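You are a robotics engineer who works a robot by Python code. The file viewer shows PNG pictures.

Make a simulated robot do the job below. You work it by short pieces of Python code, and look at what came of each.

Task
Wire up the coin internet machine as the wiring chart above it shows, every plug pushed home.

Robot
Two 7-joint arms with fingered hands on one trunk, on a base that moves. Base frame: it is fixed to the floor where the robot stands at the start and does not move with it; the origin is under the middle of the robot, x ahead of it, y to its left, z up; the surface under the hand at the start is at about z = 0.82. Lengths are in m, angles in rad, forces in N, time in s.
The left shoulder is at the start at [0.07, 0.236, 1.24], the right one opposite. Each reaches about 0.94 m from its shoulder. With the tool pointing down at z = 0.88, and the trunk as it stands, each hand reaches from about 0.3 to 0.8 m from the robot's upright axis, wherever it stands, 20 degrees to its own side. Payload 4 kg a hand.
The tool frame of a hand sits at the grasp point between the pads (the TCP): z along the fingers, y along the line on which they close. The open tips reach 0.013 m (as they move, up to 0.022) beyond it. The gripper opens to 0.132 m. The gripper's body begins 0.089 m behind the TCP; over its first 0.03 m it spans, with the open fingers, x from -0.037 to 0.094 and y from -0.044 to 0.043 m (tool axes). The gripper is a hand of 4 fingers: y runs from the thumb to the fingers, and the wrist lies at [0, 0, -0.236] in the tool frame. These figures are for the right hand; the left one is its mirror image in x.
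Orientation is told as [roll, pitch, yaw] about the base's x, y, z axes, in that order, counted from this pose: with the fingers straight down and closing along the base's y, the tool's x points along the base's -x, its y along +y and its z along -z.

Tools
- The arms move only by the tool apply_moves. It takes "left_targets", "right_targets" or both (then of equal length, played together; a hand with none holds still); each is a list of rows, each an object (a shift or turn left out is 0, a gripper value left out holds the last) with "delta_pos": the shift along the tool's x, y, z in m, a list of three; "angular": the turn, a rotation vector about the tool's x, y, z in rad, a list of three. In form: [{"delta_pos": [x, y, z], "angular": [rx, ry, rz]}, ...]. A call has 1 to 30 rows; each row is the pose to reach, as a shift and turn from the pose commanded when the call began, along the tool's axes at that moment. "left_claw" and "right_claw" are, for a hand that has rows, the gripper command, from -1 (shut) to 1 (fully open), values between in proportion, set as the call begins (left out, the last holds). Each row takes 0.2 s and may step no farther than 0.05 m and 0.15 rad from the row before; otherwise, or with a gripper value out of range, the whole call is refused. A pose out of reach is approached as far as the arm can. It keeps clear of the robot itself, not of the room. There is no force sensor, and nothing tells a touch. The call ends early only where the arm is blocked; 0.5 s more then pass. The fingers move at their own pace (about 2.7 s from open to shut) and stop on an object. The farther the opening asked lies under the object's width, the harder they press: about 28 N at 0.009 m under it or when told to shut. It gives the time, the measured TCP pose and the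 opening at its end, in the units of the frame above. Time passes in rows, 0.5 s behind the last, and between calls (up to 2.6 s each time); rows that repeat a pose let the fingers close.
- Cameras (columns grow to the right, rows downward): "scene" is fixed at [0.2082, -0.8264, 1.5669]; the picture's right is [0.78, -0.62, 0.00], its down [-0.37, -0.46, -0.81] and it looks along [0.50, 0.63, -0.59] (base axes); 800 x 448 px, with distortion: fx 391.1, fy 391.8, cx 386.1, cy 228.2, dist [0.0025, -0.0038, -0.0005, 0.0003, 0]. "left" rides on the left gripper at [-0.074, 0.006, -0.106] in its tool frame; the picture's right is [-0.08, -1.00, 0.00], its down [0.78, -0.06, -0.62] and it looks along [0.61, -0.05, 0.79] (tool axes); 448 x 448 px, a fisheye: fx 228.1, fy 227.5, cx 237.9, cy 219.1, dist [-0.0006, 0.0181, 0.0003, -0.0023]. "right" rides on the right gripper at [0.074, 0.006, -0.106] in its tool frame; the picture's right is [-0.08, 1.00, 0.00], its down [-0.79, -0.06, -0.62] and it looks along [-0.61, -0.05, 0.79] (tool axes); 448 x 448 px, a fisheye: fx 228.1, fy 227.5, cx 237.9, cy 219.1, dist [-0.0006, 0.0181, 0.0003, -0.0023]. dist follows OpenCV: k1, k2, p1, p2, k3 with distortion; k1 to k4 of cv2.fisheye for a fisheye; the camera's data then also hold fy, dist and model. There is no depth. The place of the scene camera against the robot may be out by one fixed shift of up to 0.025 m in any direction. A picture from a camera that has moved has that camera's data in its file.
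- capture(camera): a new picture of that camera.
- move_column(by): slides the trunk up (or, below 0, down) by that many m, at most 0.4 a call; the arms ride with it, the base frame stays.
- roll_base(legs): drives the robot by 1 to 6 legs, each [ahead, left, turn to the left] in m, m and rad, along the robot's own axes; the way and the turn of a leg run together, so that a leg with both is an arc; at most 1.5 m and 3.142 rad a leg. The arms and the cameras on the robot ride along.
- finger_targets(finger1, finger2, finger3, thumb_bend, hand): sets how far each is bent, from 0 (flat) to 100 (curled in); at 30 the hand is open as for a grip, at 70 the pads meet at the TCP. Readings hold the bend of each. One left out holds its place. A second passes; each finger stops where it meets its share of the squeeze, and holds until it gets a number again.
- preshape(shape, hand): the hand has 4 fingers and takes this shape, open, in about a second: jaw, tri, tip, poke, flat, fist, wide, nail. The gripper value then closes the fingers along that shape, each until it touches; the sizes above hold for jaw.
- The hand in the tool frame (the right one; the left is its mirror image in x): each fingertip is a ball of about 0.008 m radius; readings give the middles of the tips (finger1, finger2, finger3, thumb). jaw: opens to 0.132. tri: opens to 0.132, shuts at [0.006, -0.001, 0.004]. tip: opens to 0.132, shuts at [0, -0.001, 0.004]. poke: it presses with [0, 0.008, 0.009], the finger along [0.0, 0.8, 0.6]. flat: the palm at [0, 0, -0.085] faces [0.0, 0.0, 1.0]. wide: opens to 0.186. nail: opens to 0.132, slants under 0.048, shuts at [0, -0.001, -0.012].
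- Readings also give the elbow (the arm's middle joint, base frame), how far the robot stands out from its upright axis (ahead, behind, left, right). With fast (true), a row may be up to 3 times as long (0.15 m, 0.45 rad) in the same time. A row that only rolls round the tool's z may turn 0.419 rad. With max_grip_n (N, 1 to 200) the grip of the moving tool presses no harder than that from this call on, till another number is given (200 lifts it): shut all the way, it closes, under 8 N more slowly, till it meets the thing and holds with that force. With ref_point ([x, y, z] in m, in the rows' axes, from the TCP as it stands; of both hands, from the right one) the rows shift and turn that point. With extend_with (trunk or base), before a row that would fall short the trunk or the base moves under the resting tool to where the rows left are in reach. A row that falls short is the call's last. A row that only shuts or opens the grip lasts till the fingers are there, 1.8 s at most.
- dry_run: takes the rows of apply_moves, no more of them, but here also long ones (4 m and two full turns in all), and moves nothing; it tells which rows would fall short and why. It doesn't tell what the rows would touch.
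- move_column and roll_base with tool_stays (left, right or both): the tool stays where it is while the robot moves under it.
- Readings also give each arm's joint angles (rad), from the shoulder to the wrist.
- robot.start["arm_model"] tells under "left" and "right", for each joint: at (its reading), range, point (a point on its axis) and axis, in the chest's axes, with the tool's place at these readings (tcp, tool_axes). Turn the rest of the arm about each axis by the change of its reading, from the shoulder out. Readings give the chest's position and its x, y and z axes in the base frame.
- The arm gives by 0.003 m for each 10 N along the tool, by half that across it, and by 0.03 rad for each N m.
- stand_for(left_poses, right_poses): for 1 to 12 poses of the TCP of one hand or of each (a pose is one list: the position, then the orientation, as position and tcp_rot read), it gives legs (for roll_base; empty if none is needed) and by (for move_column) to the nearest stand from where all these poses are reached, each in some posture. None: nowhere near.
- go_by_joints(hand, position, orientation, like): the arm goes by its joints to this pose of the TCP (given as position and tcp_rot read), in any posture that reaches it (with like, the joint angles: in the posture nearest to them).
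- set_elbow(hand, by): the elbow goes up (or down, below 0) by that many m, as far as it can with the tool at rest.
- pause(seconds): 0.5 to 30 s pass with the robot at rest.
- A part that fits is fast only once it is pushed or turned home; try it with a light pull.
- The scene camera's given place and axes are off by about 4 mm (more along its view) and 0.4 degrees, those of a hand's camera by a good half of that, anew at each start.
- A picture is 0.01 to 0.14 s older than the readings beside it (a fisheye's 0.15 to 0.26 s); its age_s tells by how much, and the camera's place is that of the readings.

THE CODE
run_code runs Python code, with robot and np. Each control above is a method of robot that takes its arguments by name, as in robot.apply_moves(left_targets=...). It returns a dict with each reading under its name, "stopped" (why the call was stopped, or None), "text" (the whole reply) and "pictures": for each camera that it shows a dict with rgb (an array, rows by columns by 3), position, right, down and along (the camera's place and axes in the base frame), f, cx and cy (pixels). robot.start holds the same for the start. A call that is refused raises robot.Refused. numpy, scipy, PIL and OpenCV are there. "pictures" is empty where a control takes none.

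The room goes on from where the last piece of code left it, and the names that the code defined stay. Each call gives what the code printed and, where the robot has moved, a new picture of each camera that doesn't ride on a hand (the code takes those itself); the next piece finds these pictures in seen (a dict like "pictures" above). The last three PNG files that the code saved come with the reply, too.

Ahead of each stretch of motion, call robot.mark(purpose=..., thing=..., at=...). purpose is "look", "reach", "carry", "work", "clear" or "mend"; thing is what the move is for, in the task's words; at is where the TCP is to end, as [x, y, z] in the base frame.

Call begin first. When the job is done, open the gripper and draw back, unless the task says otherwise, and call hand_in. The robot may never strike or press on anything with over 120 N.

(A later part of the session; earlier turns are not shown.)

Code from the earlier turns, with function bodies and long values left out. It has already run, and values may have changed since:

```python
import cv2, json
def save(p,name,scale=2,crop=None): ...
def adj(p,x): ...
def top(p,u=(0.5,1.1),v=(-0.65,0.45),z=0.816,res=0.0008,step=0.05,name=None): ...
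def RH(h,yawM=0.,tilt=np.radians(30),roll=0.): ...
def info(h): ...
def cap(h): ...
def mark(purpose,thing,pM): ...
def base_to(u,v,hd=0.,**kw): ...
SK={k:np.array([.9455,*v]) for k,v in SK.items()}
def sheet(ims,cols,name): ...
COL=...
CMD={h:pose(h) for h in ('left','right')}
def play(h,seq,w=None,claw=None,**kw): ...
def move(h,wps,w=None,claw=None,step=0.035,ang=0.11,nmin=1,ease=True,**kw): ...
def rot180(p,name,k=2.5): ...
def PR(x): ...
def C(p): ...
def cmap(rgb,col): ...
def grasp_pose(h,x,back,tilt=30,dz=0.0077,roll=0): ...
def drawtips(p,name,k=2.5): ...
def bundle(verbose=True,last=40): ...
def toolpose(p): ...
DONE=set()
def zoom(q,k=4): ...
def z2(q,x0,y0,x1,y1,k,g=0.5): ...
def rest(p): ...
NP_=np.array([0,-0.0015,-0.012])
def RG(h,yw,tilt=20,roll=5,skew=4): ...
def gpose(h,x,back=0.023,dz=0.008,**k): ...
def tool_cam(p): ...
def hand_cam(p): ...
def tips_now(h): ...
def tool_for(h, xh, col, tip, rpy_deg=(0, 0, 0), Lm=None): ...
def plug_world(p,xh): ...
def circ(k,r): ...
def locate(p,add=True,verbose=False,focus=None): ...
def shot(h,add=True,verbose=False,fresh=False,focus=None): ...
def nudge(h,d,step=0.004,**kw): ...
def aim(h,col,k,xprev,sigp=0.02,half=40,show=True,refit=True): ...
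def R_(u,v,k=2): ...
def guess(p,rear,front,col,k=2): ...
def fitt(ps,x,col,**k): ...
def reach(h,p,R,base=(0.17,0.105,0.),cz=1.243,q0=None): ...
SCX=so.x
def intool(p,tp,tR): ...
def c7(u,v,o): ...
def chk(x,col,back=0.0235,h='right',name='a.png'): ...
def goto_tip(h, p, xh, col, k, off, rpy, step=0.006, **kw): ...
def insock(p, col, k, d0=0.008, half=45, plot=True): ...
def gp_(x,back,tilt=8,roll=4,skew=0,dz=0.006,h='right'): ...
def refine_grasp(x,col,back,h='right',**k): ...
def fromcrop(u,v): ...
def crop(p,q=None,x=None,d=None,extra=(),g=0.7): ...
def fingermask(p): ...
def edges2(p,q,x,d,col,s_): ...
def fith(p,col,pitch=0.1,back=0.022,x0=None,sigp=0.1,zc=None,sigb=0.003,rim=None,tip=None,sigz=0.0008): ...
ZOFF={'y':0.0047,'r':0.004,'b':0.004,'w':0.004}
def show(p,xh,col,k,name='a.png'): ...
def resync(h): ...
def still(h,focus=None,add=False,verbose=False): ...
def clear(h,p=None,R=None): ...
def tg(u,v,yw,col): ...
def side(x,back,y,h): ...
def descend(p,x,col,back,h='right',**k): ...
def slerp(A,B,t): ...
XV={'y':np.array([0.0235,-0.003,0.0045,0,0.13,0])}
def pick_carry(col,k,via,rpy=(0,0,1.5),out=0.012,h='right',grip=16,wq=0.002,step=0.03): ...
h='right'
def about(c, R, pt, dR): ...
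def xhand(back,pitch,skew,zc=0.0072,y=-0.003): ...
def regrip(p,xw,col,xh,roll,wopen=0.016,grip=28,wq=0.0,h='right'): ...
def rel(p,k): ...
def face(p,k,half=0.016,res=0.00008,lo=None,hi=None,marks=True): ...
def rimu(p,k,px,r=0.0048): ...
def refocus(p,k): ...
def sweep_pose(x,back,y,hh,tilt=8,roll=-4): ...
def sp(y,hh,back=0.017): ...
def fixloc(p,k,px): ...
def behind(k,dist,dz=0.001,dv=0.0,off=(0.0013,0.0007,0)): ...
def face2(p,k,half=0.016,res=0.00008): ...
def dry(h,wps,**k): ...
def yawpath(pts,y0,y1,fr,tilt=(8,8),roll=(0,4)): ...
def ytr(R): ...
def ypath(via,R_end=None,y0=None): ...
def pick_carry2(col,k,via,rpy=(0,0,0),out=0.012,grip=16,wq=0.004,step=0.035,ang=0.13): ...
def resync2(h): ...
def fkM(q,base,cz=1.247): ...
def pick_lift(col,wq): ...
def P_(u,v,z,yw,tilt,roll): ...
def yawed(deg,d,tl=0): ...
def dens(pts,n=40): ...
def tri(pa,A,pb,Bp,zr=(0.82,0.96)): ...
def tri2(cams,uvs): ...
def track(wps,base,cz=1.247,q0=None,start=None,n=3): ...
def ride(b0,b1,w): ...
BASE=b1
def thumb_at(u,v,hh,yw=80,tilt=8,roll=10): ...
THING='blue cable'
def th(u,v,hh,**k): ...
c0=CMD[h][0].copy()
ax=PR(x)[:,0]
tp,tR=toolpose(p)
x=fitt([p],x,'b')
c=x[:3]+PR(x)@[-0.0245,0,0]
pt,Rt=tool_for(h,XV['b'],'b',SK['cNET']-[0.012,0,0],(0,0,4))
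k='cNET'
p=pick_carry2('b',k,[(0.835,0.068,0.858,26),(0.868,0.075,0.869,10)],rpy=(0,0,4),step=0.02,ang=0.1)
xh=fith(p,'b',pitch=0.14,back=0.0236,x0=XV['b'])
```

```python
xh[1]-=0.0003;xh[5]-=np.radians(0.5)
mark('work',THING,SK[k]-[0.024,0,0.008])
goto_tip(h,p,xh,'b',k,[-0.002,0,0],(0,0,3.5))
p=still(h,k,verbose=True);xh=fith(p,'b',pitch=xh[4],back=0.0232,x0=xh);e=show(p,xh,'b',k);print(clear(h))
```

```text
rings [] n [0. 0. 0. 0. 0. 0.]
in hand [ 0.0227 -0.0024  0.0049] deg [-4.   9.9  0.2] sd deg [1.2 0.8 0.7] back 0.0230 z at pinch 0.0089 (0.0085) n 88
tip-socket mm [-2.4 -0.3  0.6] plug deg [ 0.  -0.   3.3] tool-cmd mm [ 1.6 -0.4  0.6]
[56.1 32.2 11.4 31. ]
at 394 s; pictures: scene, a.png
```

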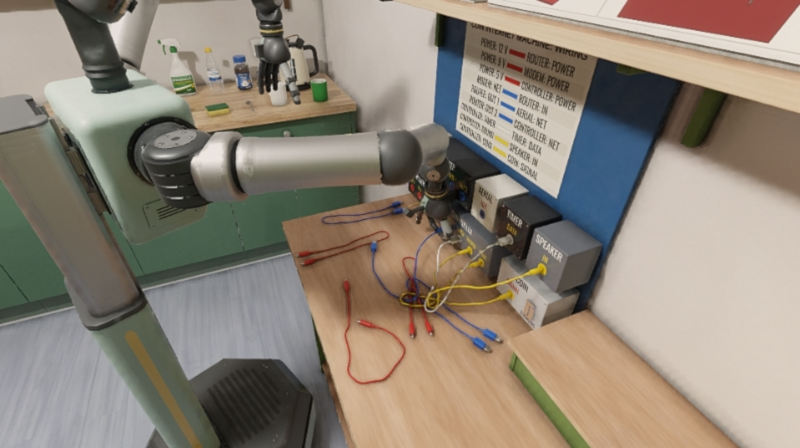

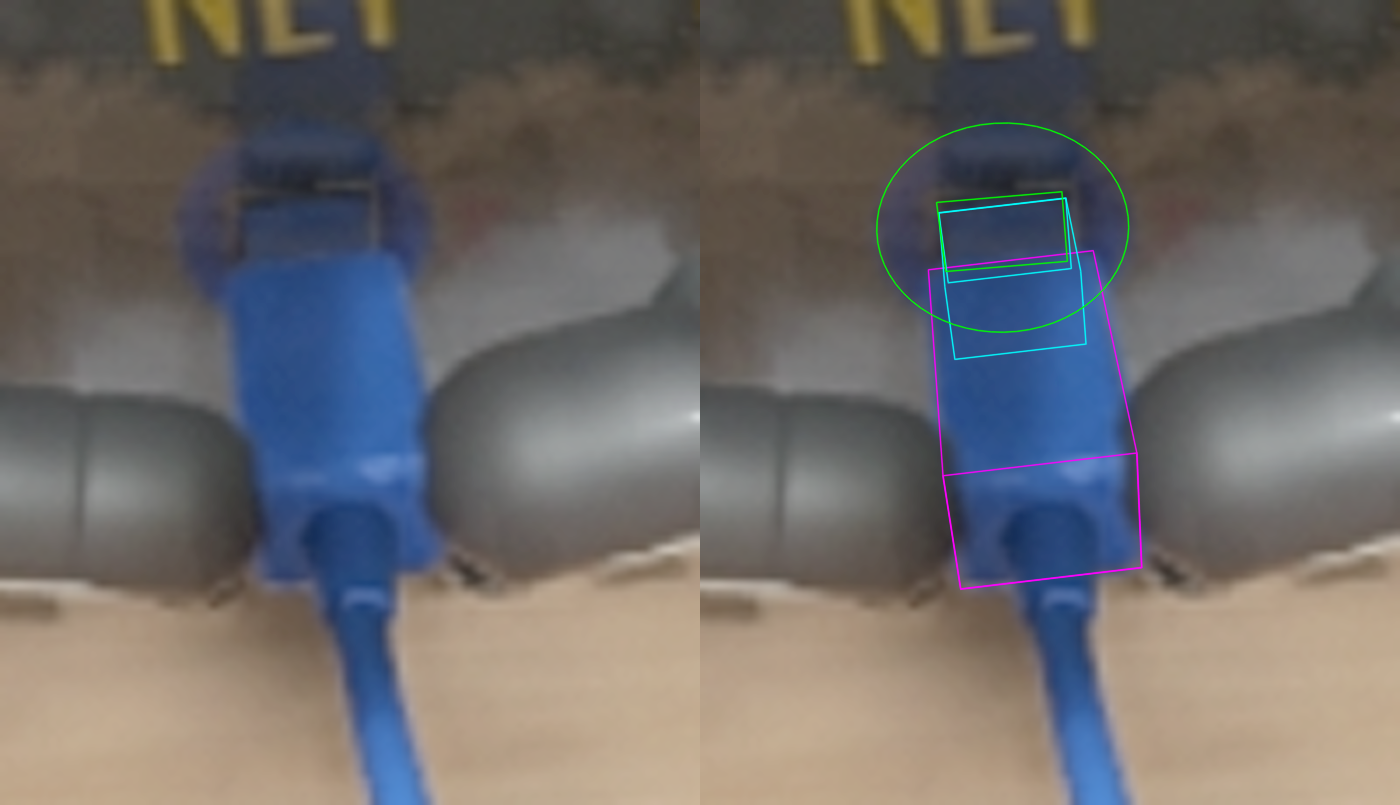

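```python
cA,RA=CMD[h];cA=cA.copy();pin=cA+RA@NP_
play(h,[yawed(0,[1.5,0,-0.6]),yawed(0,[4,0,-0.6]),yawed(0,[7,0.2,-0.6]),yawed(0,[10,0.3,-0.6]),yawed(0,[12,0.3,-0.6])],w=0.0,max_grip_n=28)
p=still(h,k,verbose=True);xh=fith(p,'b',pitch=xh[4],back=0.0232,x0=xh);e=show(p,xh,'b',k);print(clear(h,*toolpose(p)));info(h)
```

```text
rings [('cNET', 29, 0.0121)] n [ 0.0001 -0.0004  0.0003 -0.0004 -0.0004 -0.0004]
in hand [ 0.023  -0.0017  0.0043] deg [-0.9  9.5  1.7] sd deg [0.9 0.9 0.5] back 0.0232 z at pinch 0.0081 (0.0079) n 58
tip-socket mm [ 6.2  1.4 -0.3] plug deg [ 2.7 -0.4  4.6] tool-cmd mm [-2.   0.1  0.8]
[46.2 21.5  1.2 21.3]
right t 395.6 M [0.9134 0.0729 0.8639] rpy [ 0.069  -0.169   0.0402] w 0.0074 bend [27.0, 73.0, 26.0, 90.0] q [ 1.63  0.75 -1.93  1.3  -1.11  0.04  0.9 ] elb [ 0.6626 -0.1379  1.2481]
at 396 s; pictures: scene, a.png
```

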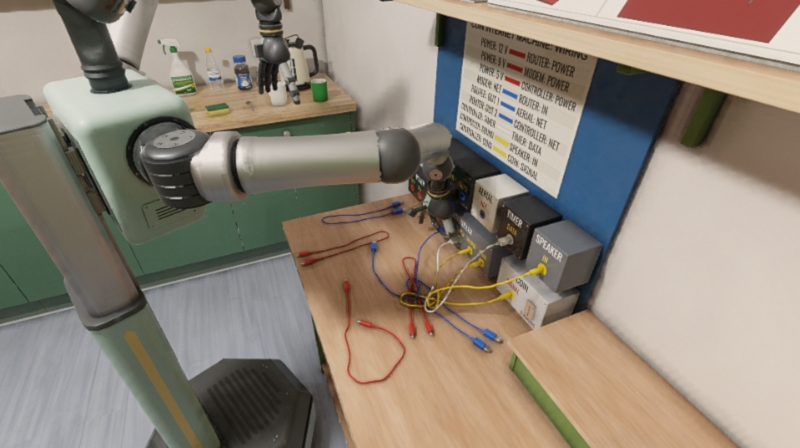

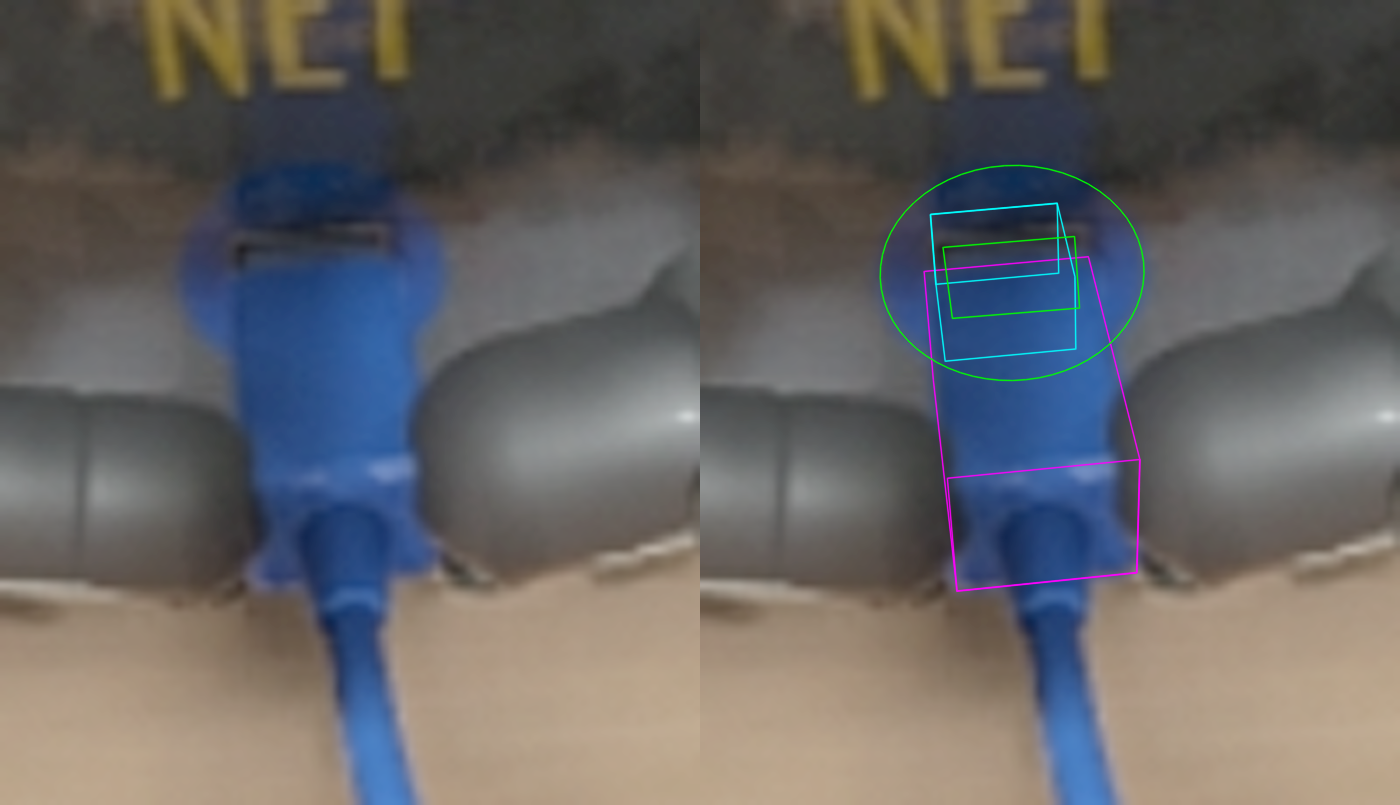

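```python
play(h,[yawed(3,[12.5,0.3,-0.6],-0.5),yawed(6,[14.5,0.3,-0.6],-1),yawed(7,[17,0.8,-0.6],-1.5),yawed(7,[19.5,-0.3,-0.6],-2),yawed(7,[21.5,0.3,-0.6],-2)])
p=still(h,k,verbose=True);print(rel(p,k),clear(h,*toolpose(p)),((toolpose(p)[0]-CMD[h][0])*1000).round(1));info(h)
sheet([crop(p),cv2.resize(face2(p,k),(700,700)).tolist() and np.vstack([cv2.resize(face2(p,k),(700,700)),np.zeros((crop(p).shape[0]-700,700,3),np.uint8)])],2,'a.png')
```

```text
rings [('9V', 45, 0.0121), ('cNET', 39, 0.0121)] n [-0.0001 -0.0009  0.0008 -0.0001 -0.0007 -0.0001]
[-24.5  -2.3   3.3] [51.1 19.1  6.4 14.4] [-6.3 -1.5  0.8]
right t 397.3 M [0.9185 0.073  0.8631] rpy [ 0.062  -0.133   0.1652] w 0.007 bend [27.0, 73.0, 26.0, 90.0] q [ 1.64  0.71 -1.96  1.2  -1.12  0.12  0.74] elb [ 0.6689 -0.1268  1.2546]
cNET cam rel [-110.  -15.   87.]
cNET cam rel [-110.  -15.   87.]
at 397 s; pictures: scene, a.png
```

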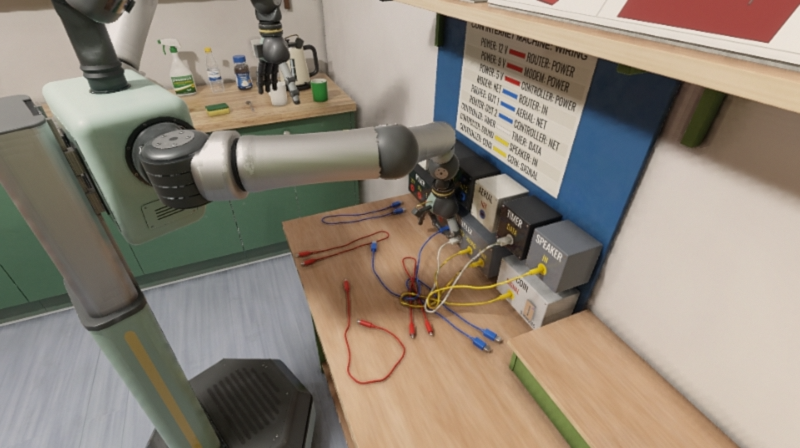

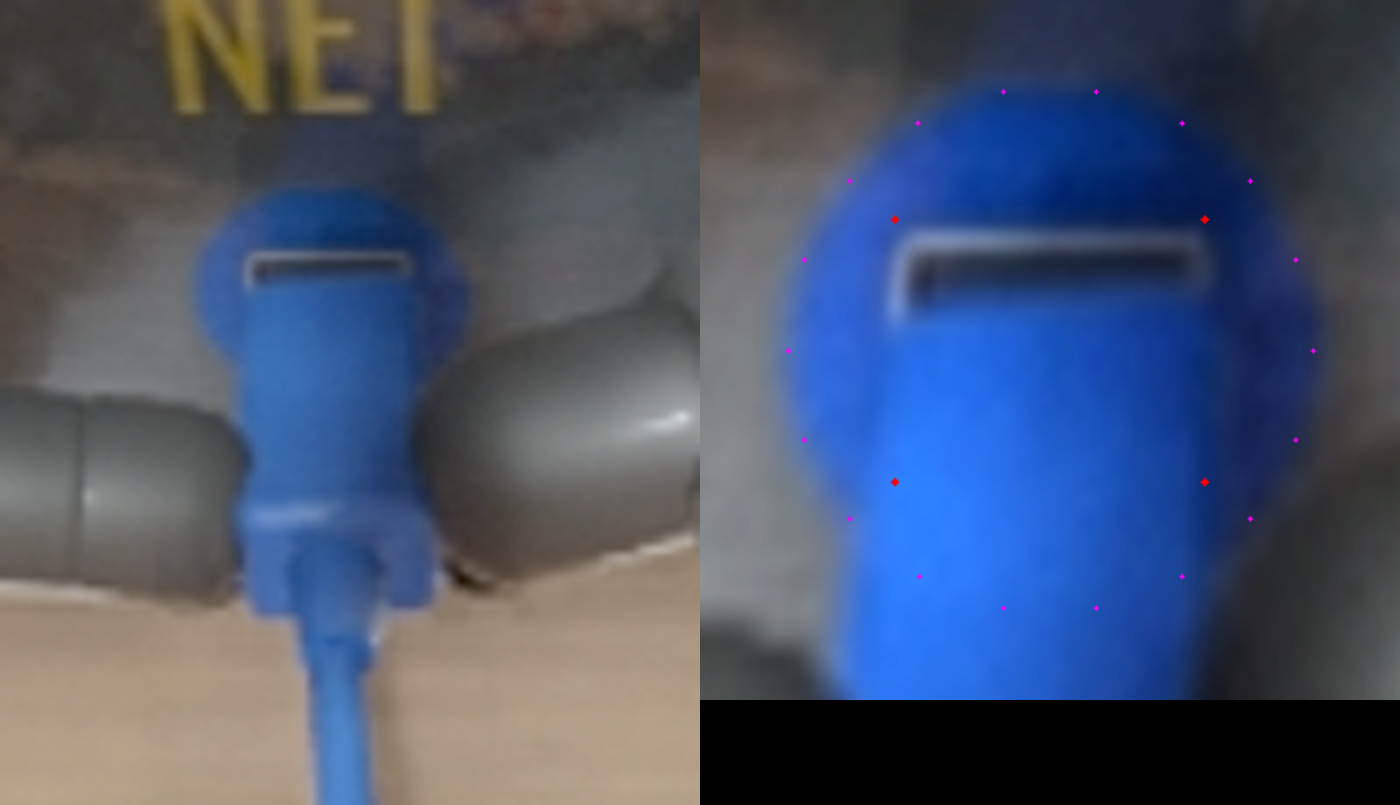

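```python
Rb=RH('right',np.radians(3),np.radians(9),np.radians(2))
play(h,[yawed(6,[14.5,1.3,-0.6],-1)])
play(h,[CMD[h]],w=0.021)
move(h,[behind(k,0.0405,0.0012)],step=0.006,ang=0.05)
p=still(h,k,verbose=True);print(rel(p,k),clear(h,*toolpose(p)),((toolpose(p)[0]-CMD[h][0])*1000).round(1))
xw=insock(p,'b',k,d0=0.005)
```

```text
rings [('cPOW', 45, 0.0121)] n [ 0.0001 -0.0006  0.     -0.0004 -0.0001 -0.0007]
[-41.   -1.2   2.1] [61.3 33.2 16.8 32.4] [ 0.8 -0.5  0.9]
cNET gap mm 4.8 (sd 0.4) pitch -0.0 (sd 0.8) yaw 2.8 n 113
at 401 s; pictures: scene, a.png
```

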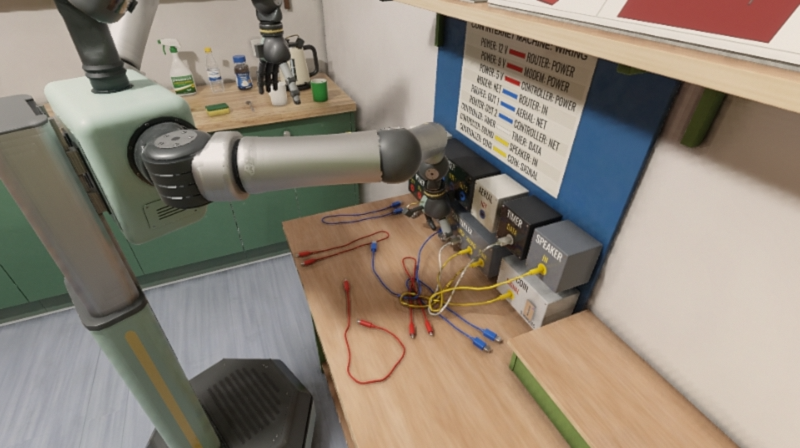

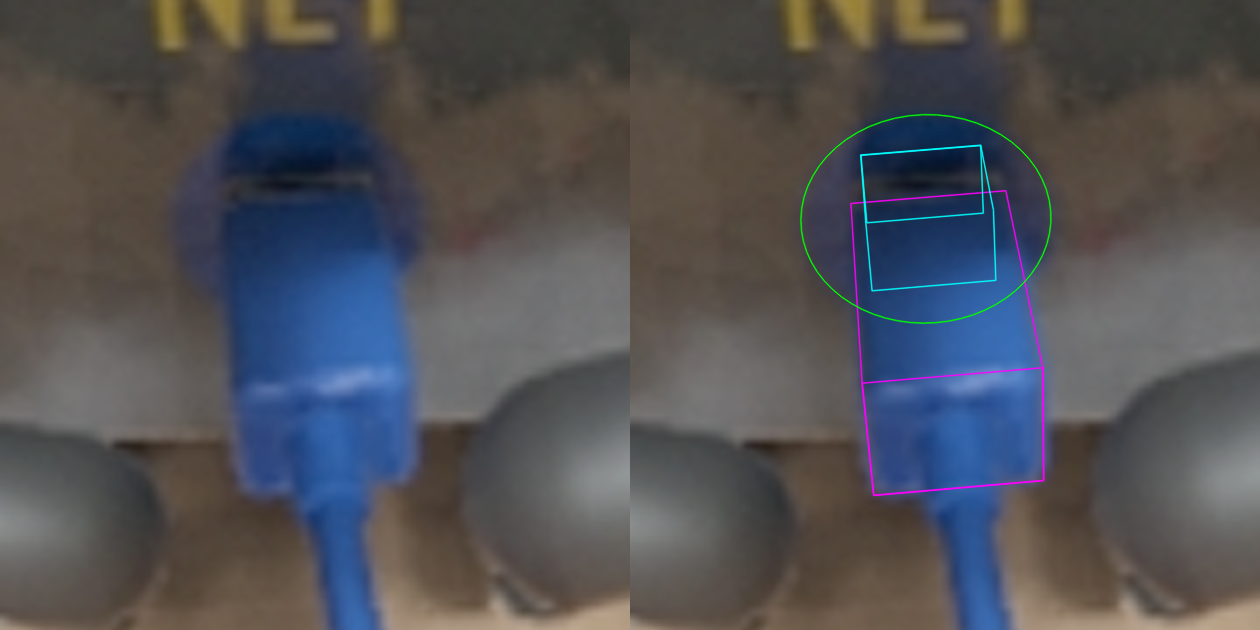

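```python
cA,RA=CMD[h];cA=cA.copy();pin=cA+RA@NP_
play(h,[yawed(0,[0,0.6,-0.5])],w=0.0,max_grip_n=28)
play(h,[yawed(0,[3,1.2,-0.6]),yawed(0,[7,1.5,-0.6],-0.5),yawed(0,[11,0.8,-0.6],-1),yawed(0,[14,1.8,-0.6],-1.5),yawed(0,[16.5,1.2,-0.6],-2)])
p=still(h,k,verbose=True);print(rel(p,k),clear(h,*toolpose(p)),((toolpose(p)[0]-CMD[h][0])*1000).round(1));info(h)
def both(p,k,name='a.png'):
    a=crop(p);b=np.zeros_like(a);b[:700]=cv2.resize(face2(p,k),(700,700));sheet([a,b],2,name)
both(p,k)
```

```text
rings [('cNET', 45, 0.0121)] n [ 0.     -0.0006  0.0002 -0.0005 -0.0003 -0.0005]
[-33.9   0.8   2.6] [53.3 26.2  9.1 25.7] [-8.6  0.3  2. ]
right t 404.9 M [0.9084 0.0747 0.8622] rpy [ 0.031  -0.119   0.0472] w 0.0 bend [7.0, 75.0, 6.0, 89.0] q [ 1.62  0.69 -1.93  1.22 -1.18  0.08  0.87] elb [ 0.6712 -0.1195  1.2507]
cNET cam rel [-119.    1.   87.]
at 405 s; pictures: scene, a.png
```

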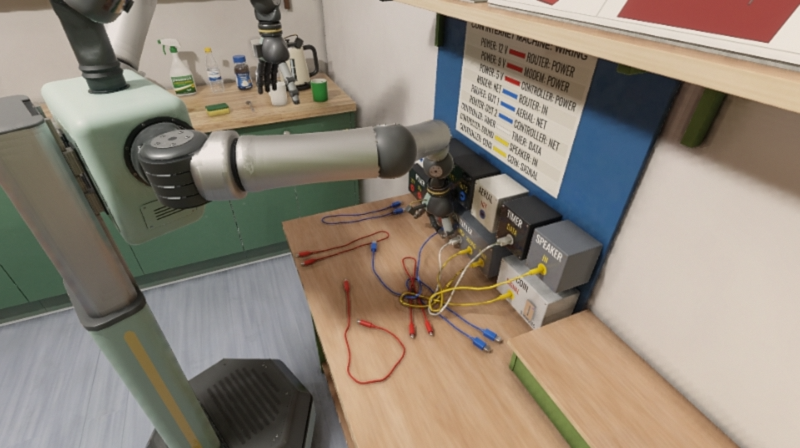

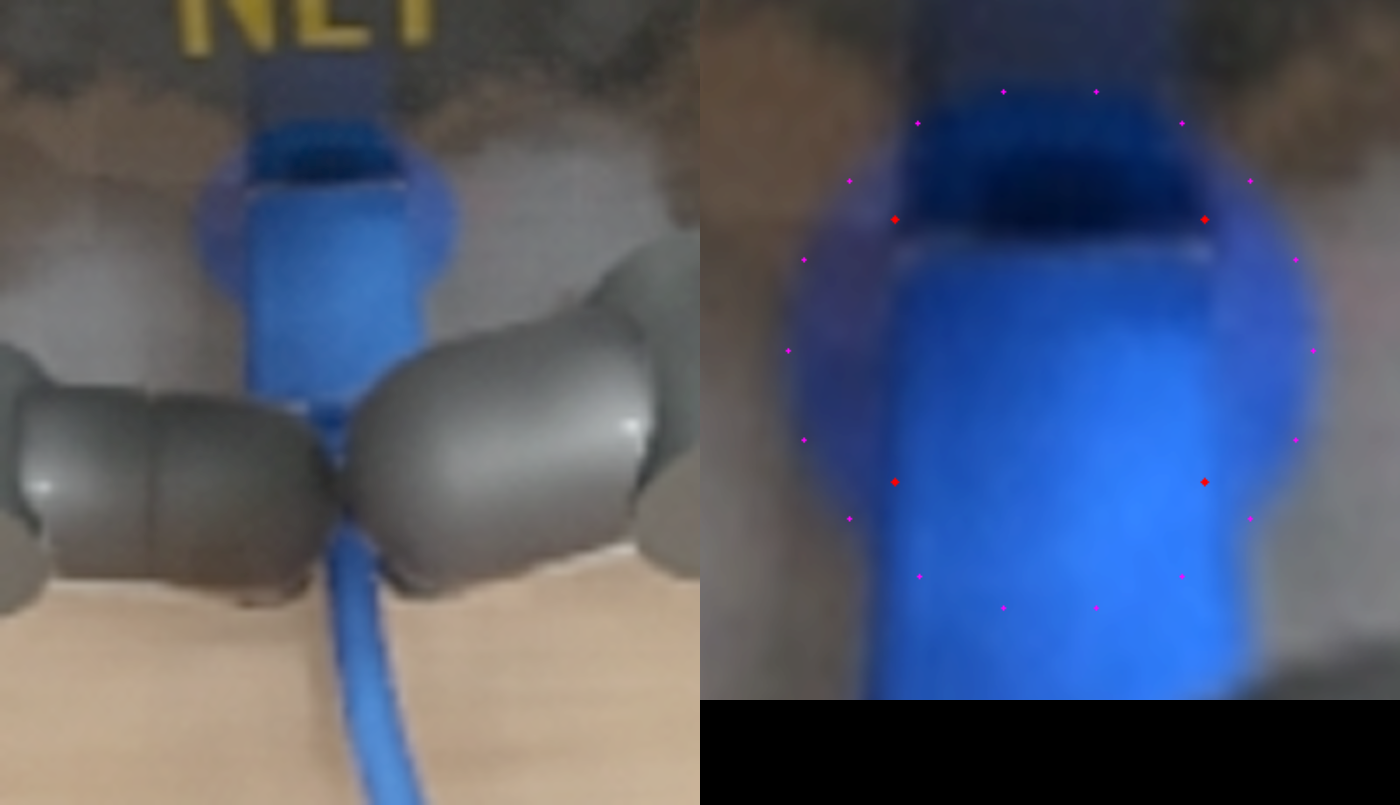

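```python
xw=insock(p,'b',k,d0=0.0015,plot=False)
play(h,[yawed(0,[17.5,0.2,-1.4],-2),yawed(0,[18.5,1.6,-1.8],-2),yawed(0,[19.5,0.6,-1.2],-2)])
p=still(h,k,verbose=True);print(rel(p,k),clear(h,*toolpose(p)),((toolpose(p)[0]-CMD[h][0])*1000).round(1))
xw=insock(p,'b',k,d0=0.0015,plot=False);both(p,k)
```

```text
cNET gap mm 1.7 (sd 0.4) pitch -4.0 (sd 2.2) yaw -0.3 n 73
rings [] n [0. 0. 0. 0. 0. 0.]
[-33.8   0.9   0.7] [53.2 26.3  8.1 25.6] [-11.5   0.9   0.7]
cNET gap mm 3.0 (sd 0.5) pitch -5.4 (sd 2.1) yaw -0.1 n 72
cNET cam rel [-119.    1.   85.]
at 406 s; pictures: scene, a.png
```

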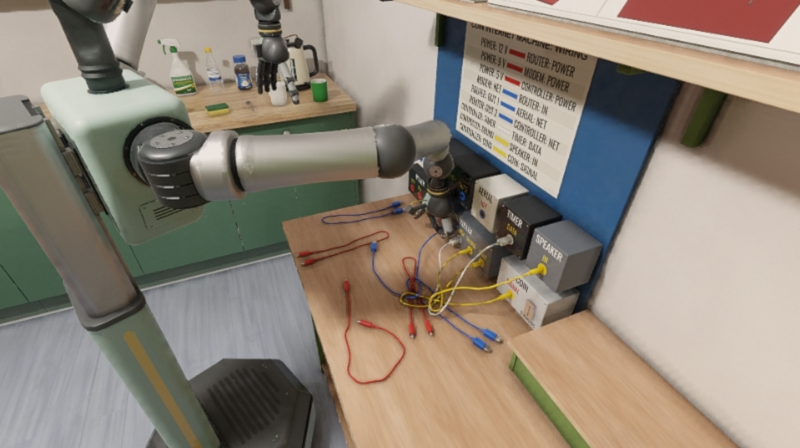

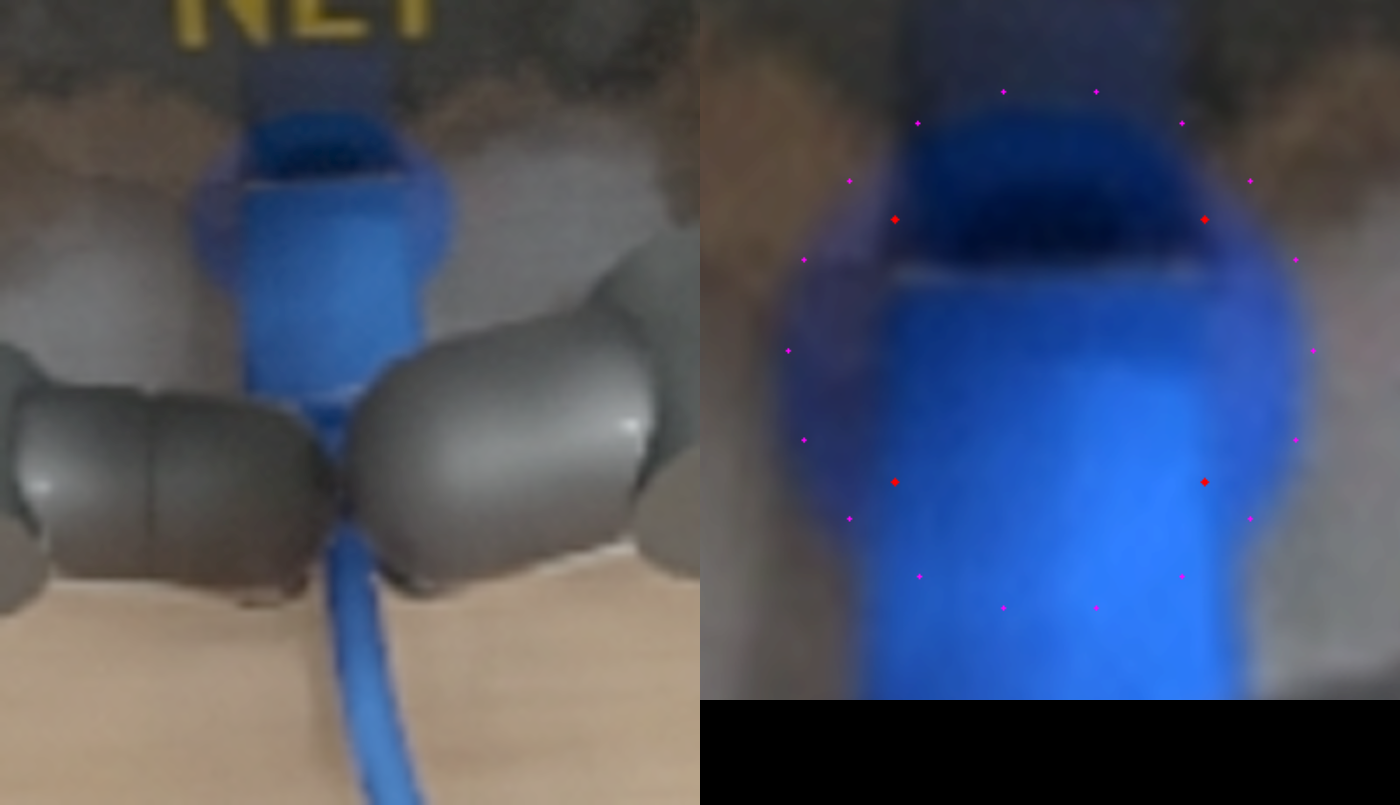

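```python
mark('clear',THING,SK[k]+[-0.08,0.01,0.03])
play(h,[yawed(0,[11,1.0,-0.8],-1),yawed(0,[5,1.0,-0.6],0)])
play(h,[CMD[h]],w=0.024)
c0=CMD[h][0].copy()
move(h,[(c0+[-0.004,0,0.02],None),P_(0.86,0.10,0.91,15,8,4)],step=0.02)
p=still(h,k,verbose=True);xw=insock(p,'b',k,d0=0.001,plot=True,half=35);rot180(p,'b.png',2)
ps=cap('scene');top(adj(ps,SCX),u=(0.48,0.98),v=(-0.4,0.42),name='t.png')
```

```text
rings [('mPOW', 65, 0.0118), ('cPOW', 71, 0.0121), ('cNET', 31, 0.0119)] n [-0.0015 -0.0014  0.0003 -0.0016 -0.0004 -0.0001]
cNET gap mm -7.3 (sd 0.6) pitch -0.5 (sd 3.4) yaw -0.1 n 31
at 410 s; pictures: scene, a.png, b.png, t.png
```

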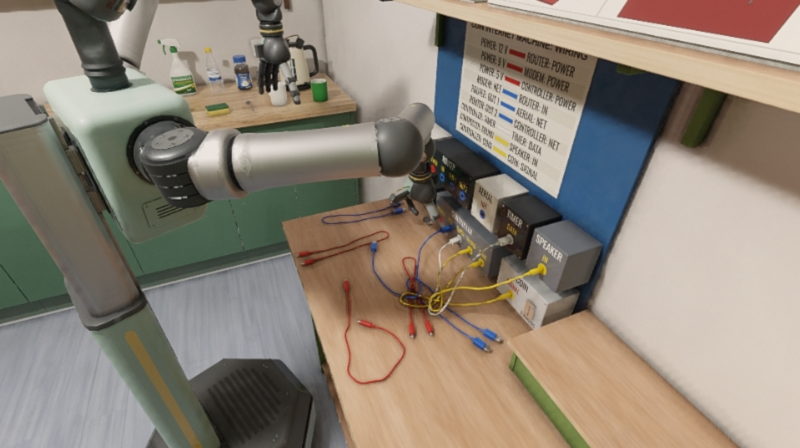

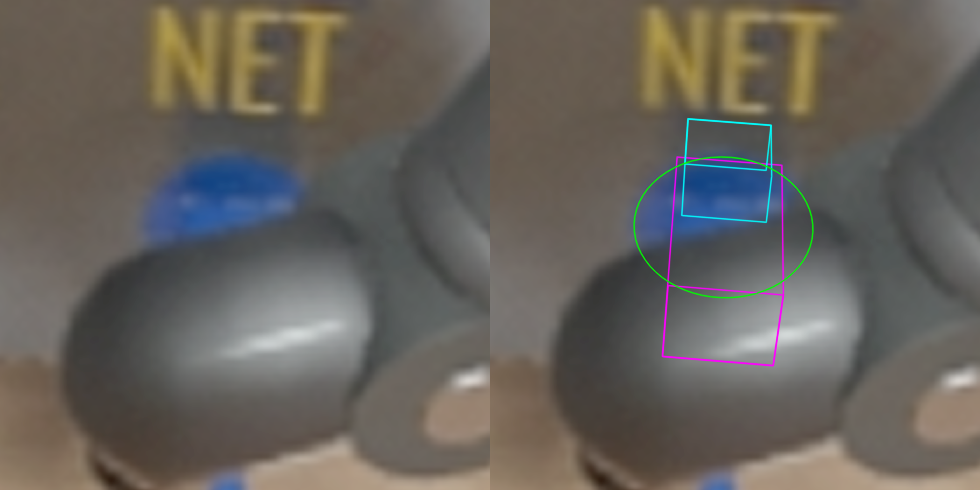

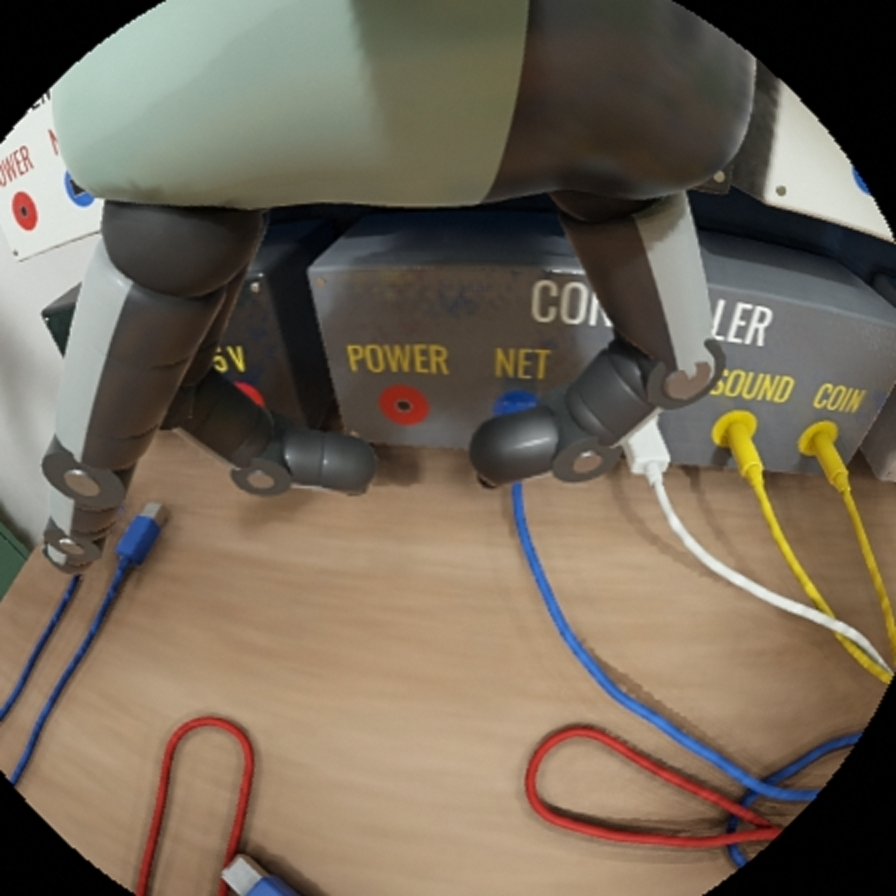

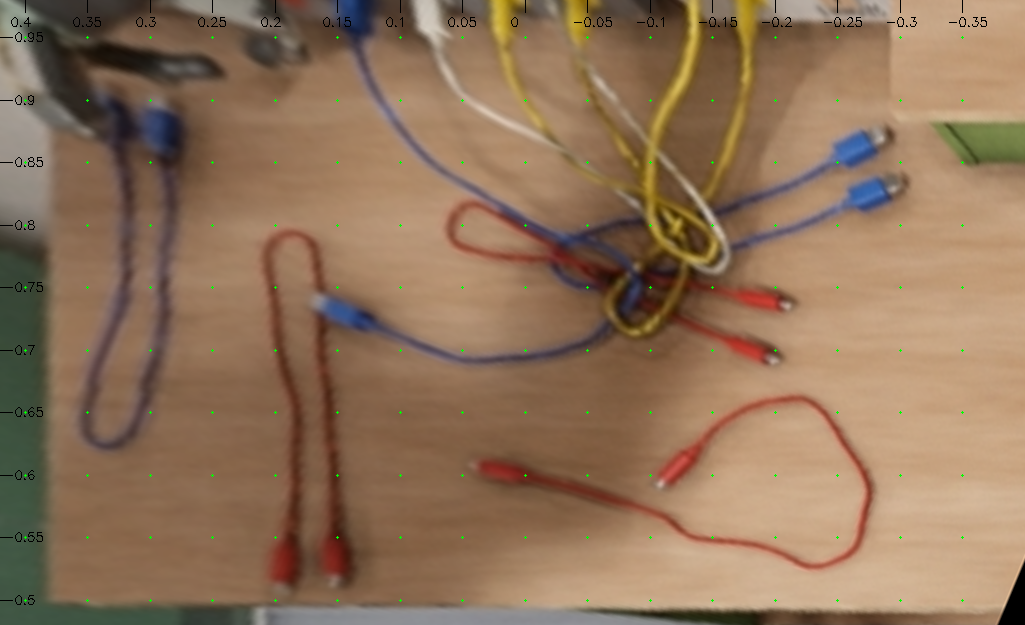

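```python
DONE.add('cNET');print(COL)
ap=[P_(0.77,0.03,1.0,-10,8,4),P_(0.70,-0.15,1.02,-50,8,4),P_(0.70,-0.28,0.93,-85,8,0)]
pk=[P_(0.79,-0.275,0.83,-90,8,-4),P_(0.775,-0.275,0.815,-90,8,4)]
ex=[P_(0.73,-0.36,0.92,-80,8,4),P_(0.68,-0.45,1.05,-60,8,4),P_(0.68,-0.42,1.2,-40,8,4),P_(0.75,-0.2,1.15,-15,8,4),P_(0.894,-0.066,1.0,4,8,3)]
for b in [BASE,(0.177,0.03,0.35),(0.177,0.03,0.1),(0.177,0.1,0.2)]:
    r=track(ap,b,start=ride(BASE,b,CMD[h]) if b!=BASE else CMD[h]);r2=track(pk,b,q0=r[3],start=ap[-1]);r3=track(ex,b,q0=r2[3],start=pk[-1]);print(b,'\n ',r,'\n ',r2,'\n ',r3)
dry(h,ap+pk);dry(h,ap+pk+ex)
```

```text
{'mPOW': 'r', 'mNET': 'b', 'rPOW': 'r', 'rIN': 'b', 'OUT1': 'b', 'OUT2': 'b', 'aer': 'b', 'timer': 'w', 'spk': 'y', '12V': 'r', '9V': 'r', '5V': 'r', 'cPOW': 'r', 'cNET': 'b', 'cTIM': 'w', 'cSND': 'y', 'cCOIN': 'y', 'coin': 'y'}
(0.177, 0.15, 0.37) 
  (np.float64(0.1587), np.float64(0.0), np.float64(2.09), array([-0.06,  2.04, -0.44,  1.95, -1.03,  0.15,  2.21])) 
  (0, np.float64(0.16), np.float64(2.12), array([-0.86,  1.95,  0.12,  1.62, -0.83,  0.06,  2.27])) 
  (0, np.float64(0.11), np.float64(2.45), array([-0.79,  2.35,  0.39,  1.51, -0.89,  0.47,  0.92]))
(0.177, 0.03, 0.35) 
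  (np.float64(0.0463), np.float64(0.0), np.float64(1.38), array([ 2.01,  1.38, -2.08,  2.04, -1.47, -0.05,  2.47])) 
  (np.float64(0.0463), np.float64(0.0), np.float64(1.38), array([ 1.36,  1.23, -1.69,  1.67, -1.31, -0.25,  2.37])) 
  (np.float64(0.0297), np.float64(0.0), np.float64(2.54), array([-0.96,  2.54,  0.64,  1.45, -0.94,  0.46,  1.11]))
(0.177, 0.03, 0.1) 
  (0, np.float64(0.07), np.float64(0.93), array([ 1.94,  0.93, -2.11,  1.86, -1.39,  0.05,  2.47])) 
  (0, np.float64(0.07), np.float64(0.93), array([ 1.48,  0.81, -1.82,  1.45, -1.29, -0.18,  2.33])) 
  (np.float64(0.1085), np.float64(0.0), np.float64(1.33), array([ 1.86,  0.27, -2.04,  1.  , -1.25,  0.38,  0.8 ]))
(0.177, 0.1, 0.2) 
  (np.float64(0.0107), np.float64(0.0), np.float64(1.26), array([ 1.99,  1.26, -2.11,  1.87, -1.47, -0.03,  2.26])) 
  (np.float64(0.0107), np.float64(0.0), np.float64(1.26), array([ 1.4 ,  1.1 , -1.73,  1.49, -1.28, -0.21,  2.17])) 
  (np.float64(0.8506), np.float64(0.0), np.float64(2.57), array([ 2.01, -0.27,  2.25,  1.27,  1.1 ,  0.43,  2.27]))
26 right hand would fall short: row 11, 12, 13, 14, 15, 16, 17, 18, 19, 20, 21, 22, 23 (row 11: joint 3, 5 at its end (1 is at the shoulder); short by 0.016 m and 0.052 rad; another posture of the arm reaches the last pose; with extend_with the robot looks for a place from which the rows are in reach)
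right fingertips at the last pose, as now bent (base frame): [[0.775, -0.477, 0.83], [0.691, -0.477, 0.828], [0.764, -0.521, 0.838], [0.65, -0.466, 0.827]]
58 right hand would fall short: row 7, 8, 9, 10, 11, 12, 13 (row 7: joint 3, 5 at its end (1 is at the shoulder); short by 0.025 m and 0.087 rad; another posture of the arm reaches the last pose; with extend_with the robot looks for a place from which the rows are in reach)
right fingertips at the last pose, as now bent (base frame): [[0.839, -0.201, 1.013], [0.845, -0.285, 1.012], [0.884, -0.209, 1.022], [0.836, -0.326, 1.012]]
at 410 s; pictures: scene
```

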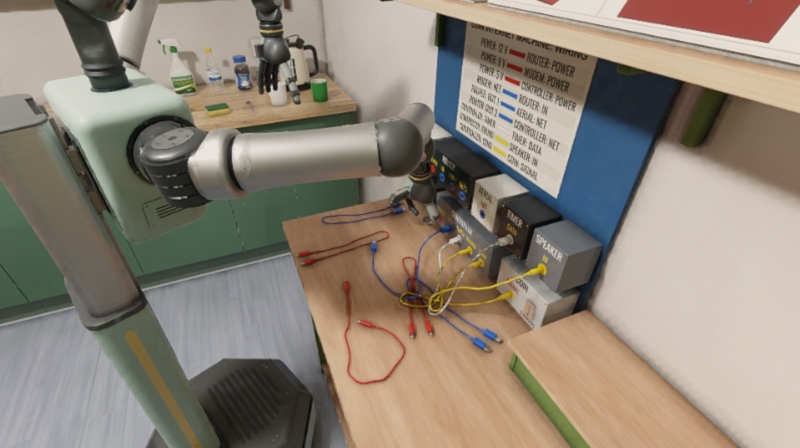

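```python
ex=[P_(0.72,-0.42,0.88,-100,8,4),P_(0.62,-0.58,0.95,-105,8,4),P_(0.55,-0.69,1.02,-105,8,4)]
bk=[P_(0.66,-0.48,1.08,-65,8,6),P_(0.77,-0.2,1.07,-20,8,6),P_(0.894,-0.066,1.0,4,8,3),P_(0.915,-0.066,1.0,4,8,3)]
for b in [(0.172,0.03,0.1),(0.172,0.0,0.1),(0.172,-0.05,0.15),(0.172,-0.05,0.0),(0.172,-0.1,0.1),(0.172,-0.1,0.2)]:
    s=ride(BASE,b,P_(0.80,0.12,0.99,-10,8,4))
    r=track(ap[-1:],b,start=s);r2=track(pk,b,q0=r[3],start=ap[-1]);r3=track(ex,b,q0=r2[3],start=pk[-1]);r4=track(bk,b,q0=r3[3],start=ex[-1]);print(b,s[0],'\n ',r,'\n ',r2,'\n ',r3,'\n ',r4)
pl=cap('left');save(pl,'a.png',2)
```

```text
(0.172, 0.03, 0.1) [ 0.7644 -0.1651  0.99  ] 
  (0, np.float64(0.07), np.float64(0.92), array([ 1.93,  0.92, -2.1 ,  1.84, -1.39,  0.06,  2.46])) 
  (0, np.float64(0.07), np.float64(0.92), array([ 1.47,  0.8 , -1.82,  1.43, -1.29, -0.17,  2.31])) 
  (np.float64(0.0633), np.float64(0.0), np.float64(2.14), array([ 0.08,  2.14, -0.67,  1.5 , -1.  ,  0.45,  1.84])) 
  (np.float64(0.1923), np.float64(0.0), np.float64(2.57), array([-1.15,  2.57,  0.92,  1.07, -1.08,  0.5 ,  0.91]))
(0.172, 0.0, 0.1) [ 0.7644 -0.1951  0.99  ] 
  (0, np.float64(0.09), np.float64(0.85), array([ 1.93,  0.85, -2.1 ,  1.86, -1.38,  0.08,  2.54])) 
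  (0, np.float64(0.09), np.float64(0.85), array([ 1.48,  0.74, -1.83,  1.44, -1.3 , -0.17,  2.38])) 
  (np.float64(0.072), np.float64(0.0), np.float64(2.15), array([ 0.14,  2.15, -0.67,  1.62, -1.02,  0.4 ,  1.91])) 
  (np.float64(0.2186), np.float64(0.0), np.float64(2.57), array([-1.15,  2.57,  0.93,  1.08, -1.07,  0.49,  0.96]))
(0.172, -0.05, 0.15) [ 0.7734 -0.2152  0.99  ] 
  (0, np.float64(0.09), np.float64(0.81), array([ 1.93,  0.81, -2.1 ,  1.9 , -1.37,  0.09,  2.67])) 
  (0, np.float64(0.09), np.float64(0.81), array([ 1.49,  0.72, -1.85,  1.48, -1.31, -0.17,  2.5 ])) 
  (np.float64(0.0459), np.float64(0.0), np.float64(2.2), array([ 0.31,  2.2 , -0.78,  1.81, -1.04,  0.33,  2.02])) 
  (np.float64(0.2289), np.float64(0.0), np.float64(2.57), array([-1.15,  2.57,  0.95,  1.09, -1.08,  0.47,  1.03]))
(0.172, -0.05, 0.0) [ 0.742  -0.3033  0.99  ] 
  (0, np.float64(0.14), np.float64(0.74), array([ 1.89,  0.58, -2.07,  1.76, -1.33,  0.14,  2.62])) 
  (0, np.float64(0.11), np.float64(0.58), array([ 1.49,  0.47, -1.85,  1.3 , -1.31, -0.13,  2.43])) 
  (np.float64(0.1955), np.float64(0.0), np.float64(1.57), array([ 1.64,  1.57, -1.27,  1.61, -1.47, -0.14,  1.87])) 
  (np.float64(0.1957), np.float64(0.0), np.float64(1.57), array([ 1.81, -0.28, -2.57,  0.47, -0.88,  1.  ,  1.04]))
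(0.172, -0.1, 0.1) [ 0.7644 -0.2951  0.99  ] 
  (0, np.float64(0.13), np.float64(0.74), array([ 1.9 ,  0.6 , -2.07,  1.83, -1.34,  0.14,  2.76])) 
  (0, np.float64(0.11), np.float64(0.6), array([ 1.5 ,  0.52, -1.86,  1.39, -1.32, -0.14,  2.57])) 
  (np.float64(0.1303), np.float64(0.0), np.float64(2.19), array([ 0.22,  2.19, -0.59,  1.95, -1.08,  0.29,  2.17])) 
  (np.float64(0.3111), np.float64(0.0), np.float64(2.57), array([-1.15,  2.57,  0.98,  1.09, -1.06,  0.46,  1.13]))
(0.172, -0.1, 0.2) [ 0.7809 -0.235   0.99  ] 
  (0, np.float64(0.1), np.float64(0.76), array([ 1.93,  0.76, -2.09,  1.93, -1.36,  0.1 ,  2.79])) 
  (0, np.float64(0.1), np.float64(0.76), array([ 1.5 ,  0.68, -1.85,  1.51, -1.33, -0.17,  2.62])) 
  (np.float64(0.0591), np.float64(0.0), np.float64(2.24), array([ 0.44,  2.24, -0.84,  1.97, -1.08,  0.28,  2.13])) 
  (np.float64(0.2436), np.float64(0.0), np.float64(2.57), array([-1.15,  2.57,  0.96,  1.09, -1.09,  0.47,  1.11]))
at 410 s; pictures: a.png
```

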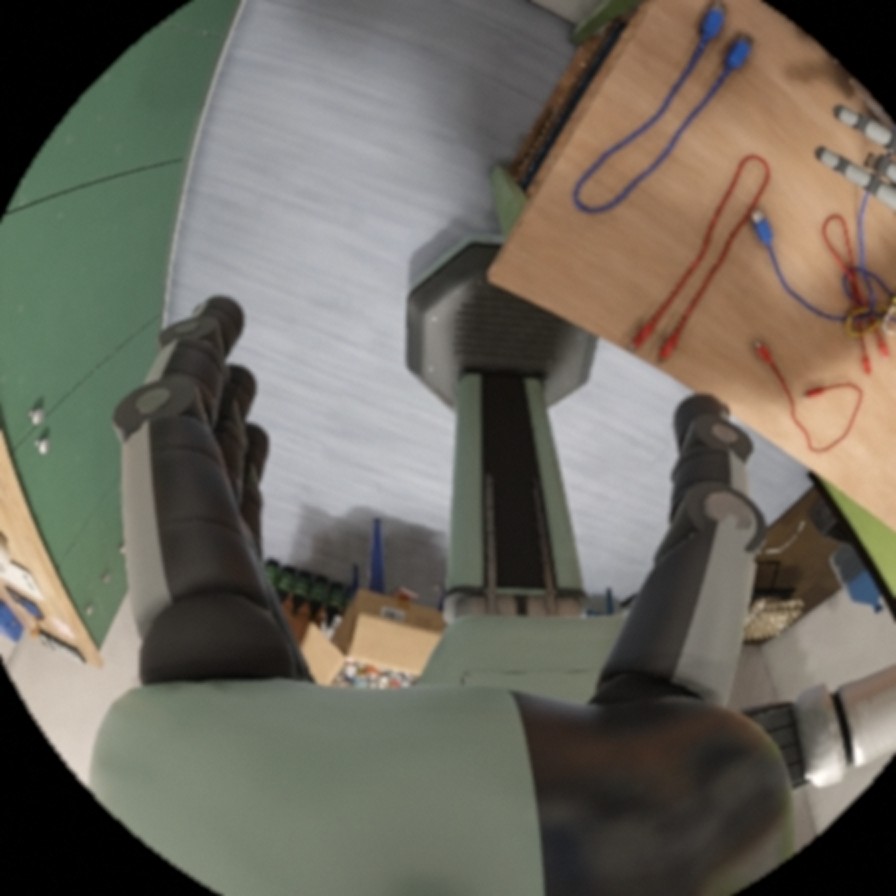

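```python
ex=[P_(0.745,-0.32,0.90,-80,8,4),P_(0.74,-0.27,1.0,-45,8,6),P_(0.79,-0.12,1.03,-10,8,6),P_(0.894,-0.066,1.0,4,8,3),P_(0.915,-0.066,1.0,4,8,3)]
for b in [(0.172,0.03,0.1),(0.174,0.03,0.2),(0.174,0.06,0.15),(0.174,0.08,0.2),(0.174,0.0,0.25)]:
    s=ride(BASE,b,P_(0.78,0.10,0.99,-15,8,4))
    r=track([P_(0.71,-0.28,0.92,-85,8,3)],b,start=s);r2=track(pk,b,q0=r[3],start=P_(0.71,-0.28,0.92,-85,8,3));r3=track(ex,b,q0=r2[3],start=pk[-1]);print(b,s[0],'\n ',r,'\n ',r2,'\n ',r3)
```

```text
(0.172, 0.03, 0.1) [ 0.7398 -0.179   0.99  ] 
  (0, np.float64(0.09), np.float64(0.95), array([ 1.87,  0.95, -2.05,  1.85, -1.38, -0.02,  2.45])) 
  (0, np.float64(0.09), np.float64(0.95), array([ 1.47,  0.8 , -1.82,  1.43, -1.29, -0.17,  2.31])) 
  (0, np.float64(0.1), np.float64(1.01), array([ 1.82,  0.17, -2.08,  0.76, -1.27,  0.47,  0.67]))
(0.174, 0.03, 0.2) [ 0.7598 -0.1213  0.99  ] 
  (0, np.float64(0.04), np.float64(1.12), array([ 1.89,  1.12, -2.05,  1.93, -1.43, -0.06,  2.47])) 
  (0, np.float64(0.04), np.float64(1.12), array([ 1.45,  0.97, -1.79,  1.54, -1.3 , -0.2 ,  2.35])) 
  (0, np.float64(0.02), np.float64(1.19), array([ 1.86,  0.39, -2.04,  0.99, -1.27,  0.36,  0.76]))
(0.174, 0.06, 0.15) [ 0.7516 -0.1204  0.99  ] 
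  (0, np.float64(0.05), np.float64(1.11), array([ 1.88,  1.11, -2.04,  1.87, -1.42, -0.06,  2.38])) 
  (0, np.float64(0.05), np.float64(1.11), array([ 1.45,  0.94, -1.79,  1.47, -1.29, -0.19,  2.26])) 
  (0, np.float64(0.04), np.float64(1.16), array([ 1.85,  0.36, -2.05,  0.94, -1.27,  0.39,  0.69]))
(0.174, 0.08, 0.2) [ 0.7598 -0.0713  0.99  ] 
  (0, np.float64(0.0), np.float64(1.24), array([ 1.87,  1.24, -2.  ,  1.88, -1.46, -0.09,  2.31])) 
  (0, np.float64(0.0), np.float64(1.24), array([ 1.42,  1.06, -1.75,  1.5 , -1.29, -0.2 ,  2.22])) 
  (np.float64(0.0079), np.float64(0.0), np.float64(1.29), array([ 1.87,  0.5 , -2.04,  1.04, -1.28,  0.34,  0.7 ]))
(0.174, 0.0, 0.25) [ 0.7667 -0.1218  0.99  ] 
  (0, np.float64(0.03), np.float64(1.14), array([ 1.9 ,  1.14, -2.06,  1.99, -1.44, -0.06,  2.56])) 
  (0, np.float64(0.03), np.float64(1.14), array([ 1.46,  0.99, -1.8 ,  1.59, -1.31, -0.21,  2.43])) 
  (0, np.float64(0.0), np.float64(1.21), array([ 1.87,  0.42, -2.04,  1.04, -1.27,  0.35,  0.83]))
at 410 s; pictures: none, as the robot has not moved
```

```python
b1=(0.173,0.04,0.15)
mark('reach',THING,[0.79,-0.275,0.83])
move(h,[P_(0.80,0.095,0.96,0,8,4),P_(0.76,0.07,0.995,-25,8,5)],w=0.085,step=0.035,ang=0.13);info(h)
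base_to(*b1);BASE=b1;resync2(h);info(h)
wps=[P_(0.715,-0.25,0.96,-70,8,3),P_(0.72,-0.285,0.885,-88,8,0)]
move(h,wps,step=0.035,ang=0.13);info(h)
p=still(h,verbose=True);rot180(p,'a.png',2);ps=cap('scene');top(C(p),u=(0.64,0.96),v=(-0.42,-0.1),z=0.826,res=0.0004,step=0.02,name='b.png')
```

```text
right t 412.1 M [0.7602 0.0718 0.9959] rpy [ 0.085  -0.139  -0.4478] w 0.0849 bend [2.0, 44.0, 1.0, 44.0] q [ 2.15  0.89 -2.13  2.04 -1.29  0.11  1.9 ] elb [ 0.6195 -0.2007  1.3607]
base M [0.1735 0.0396 0.    ] 0.1531849872731944
right t 413.9 M [ 0.7231 -0.1709  0.9958] rpy [ 0.086  -0.137  -0.6698] w 0.0849 bend [2.0, 44.0, 1.0, 44.0] q [ 2.15  0.89 -2.13  2.04 -1.29  0.11  1.9 ] elb [ 0.5234 -0.403   1.3629]
right t 416.2 M [ 0.7205 -0.2854  0.8861] rpy [-0.002  -0.142  -1.5318] w 0.0849 bend [2.0, 44.0, 1.0, 44.0] q [ 1.93  0.98 -2.24  1.8  -1.28  0.02  2.46] elb [ 0.526  -0.4201  1.309 ]
rings [] n [0. 0. 0. 0. 0. 0.]
at 417 s; pictures: scene, a.png, b.png
```

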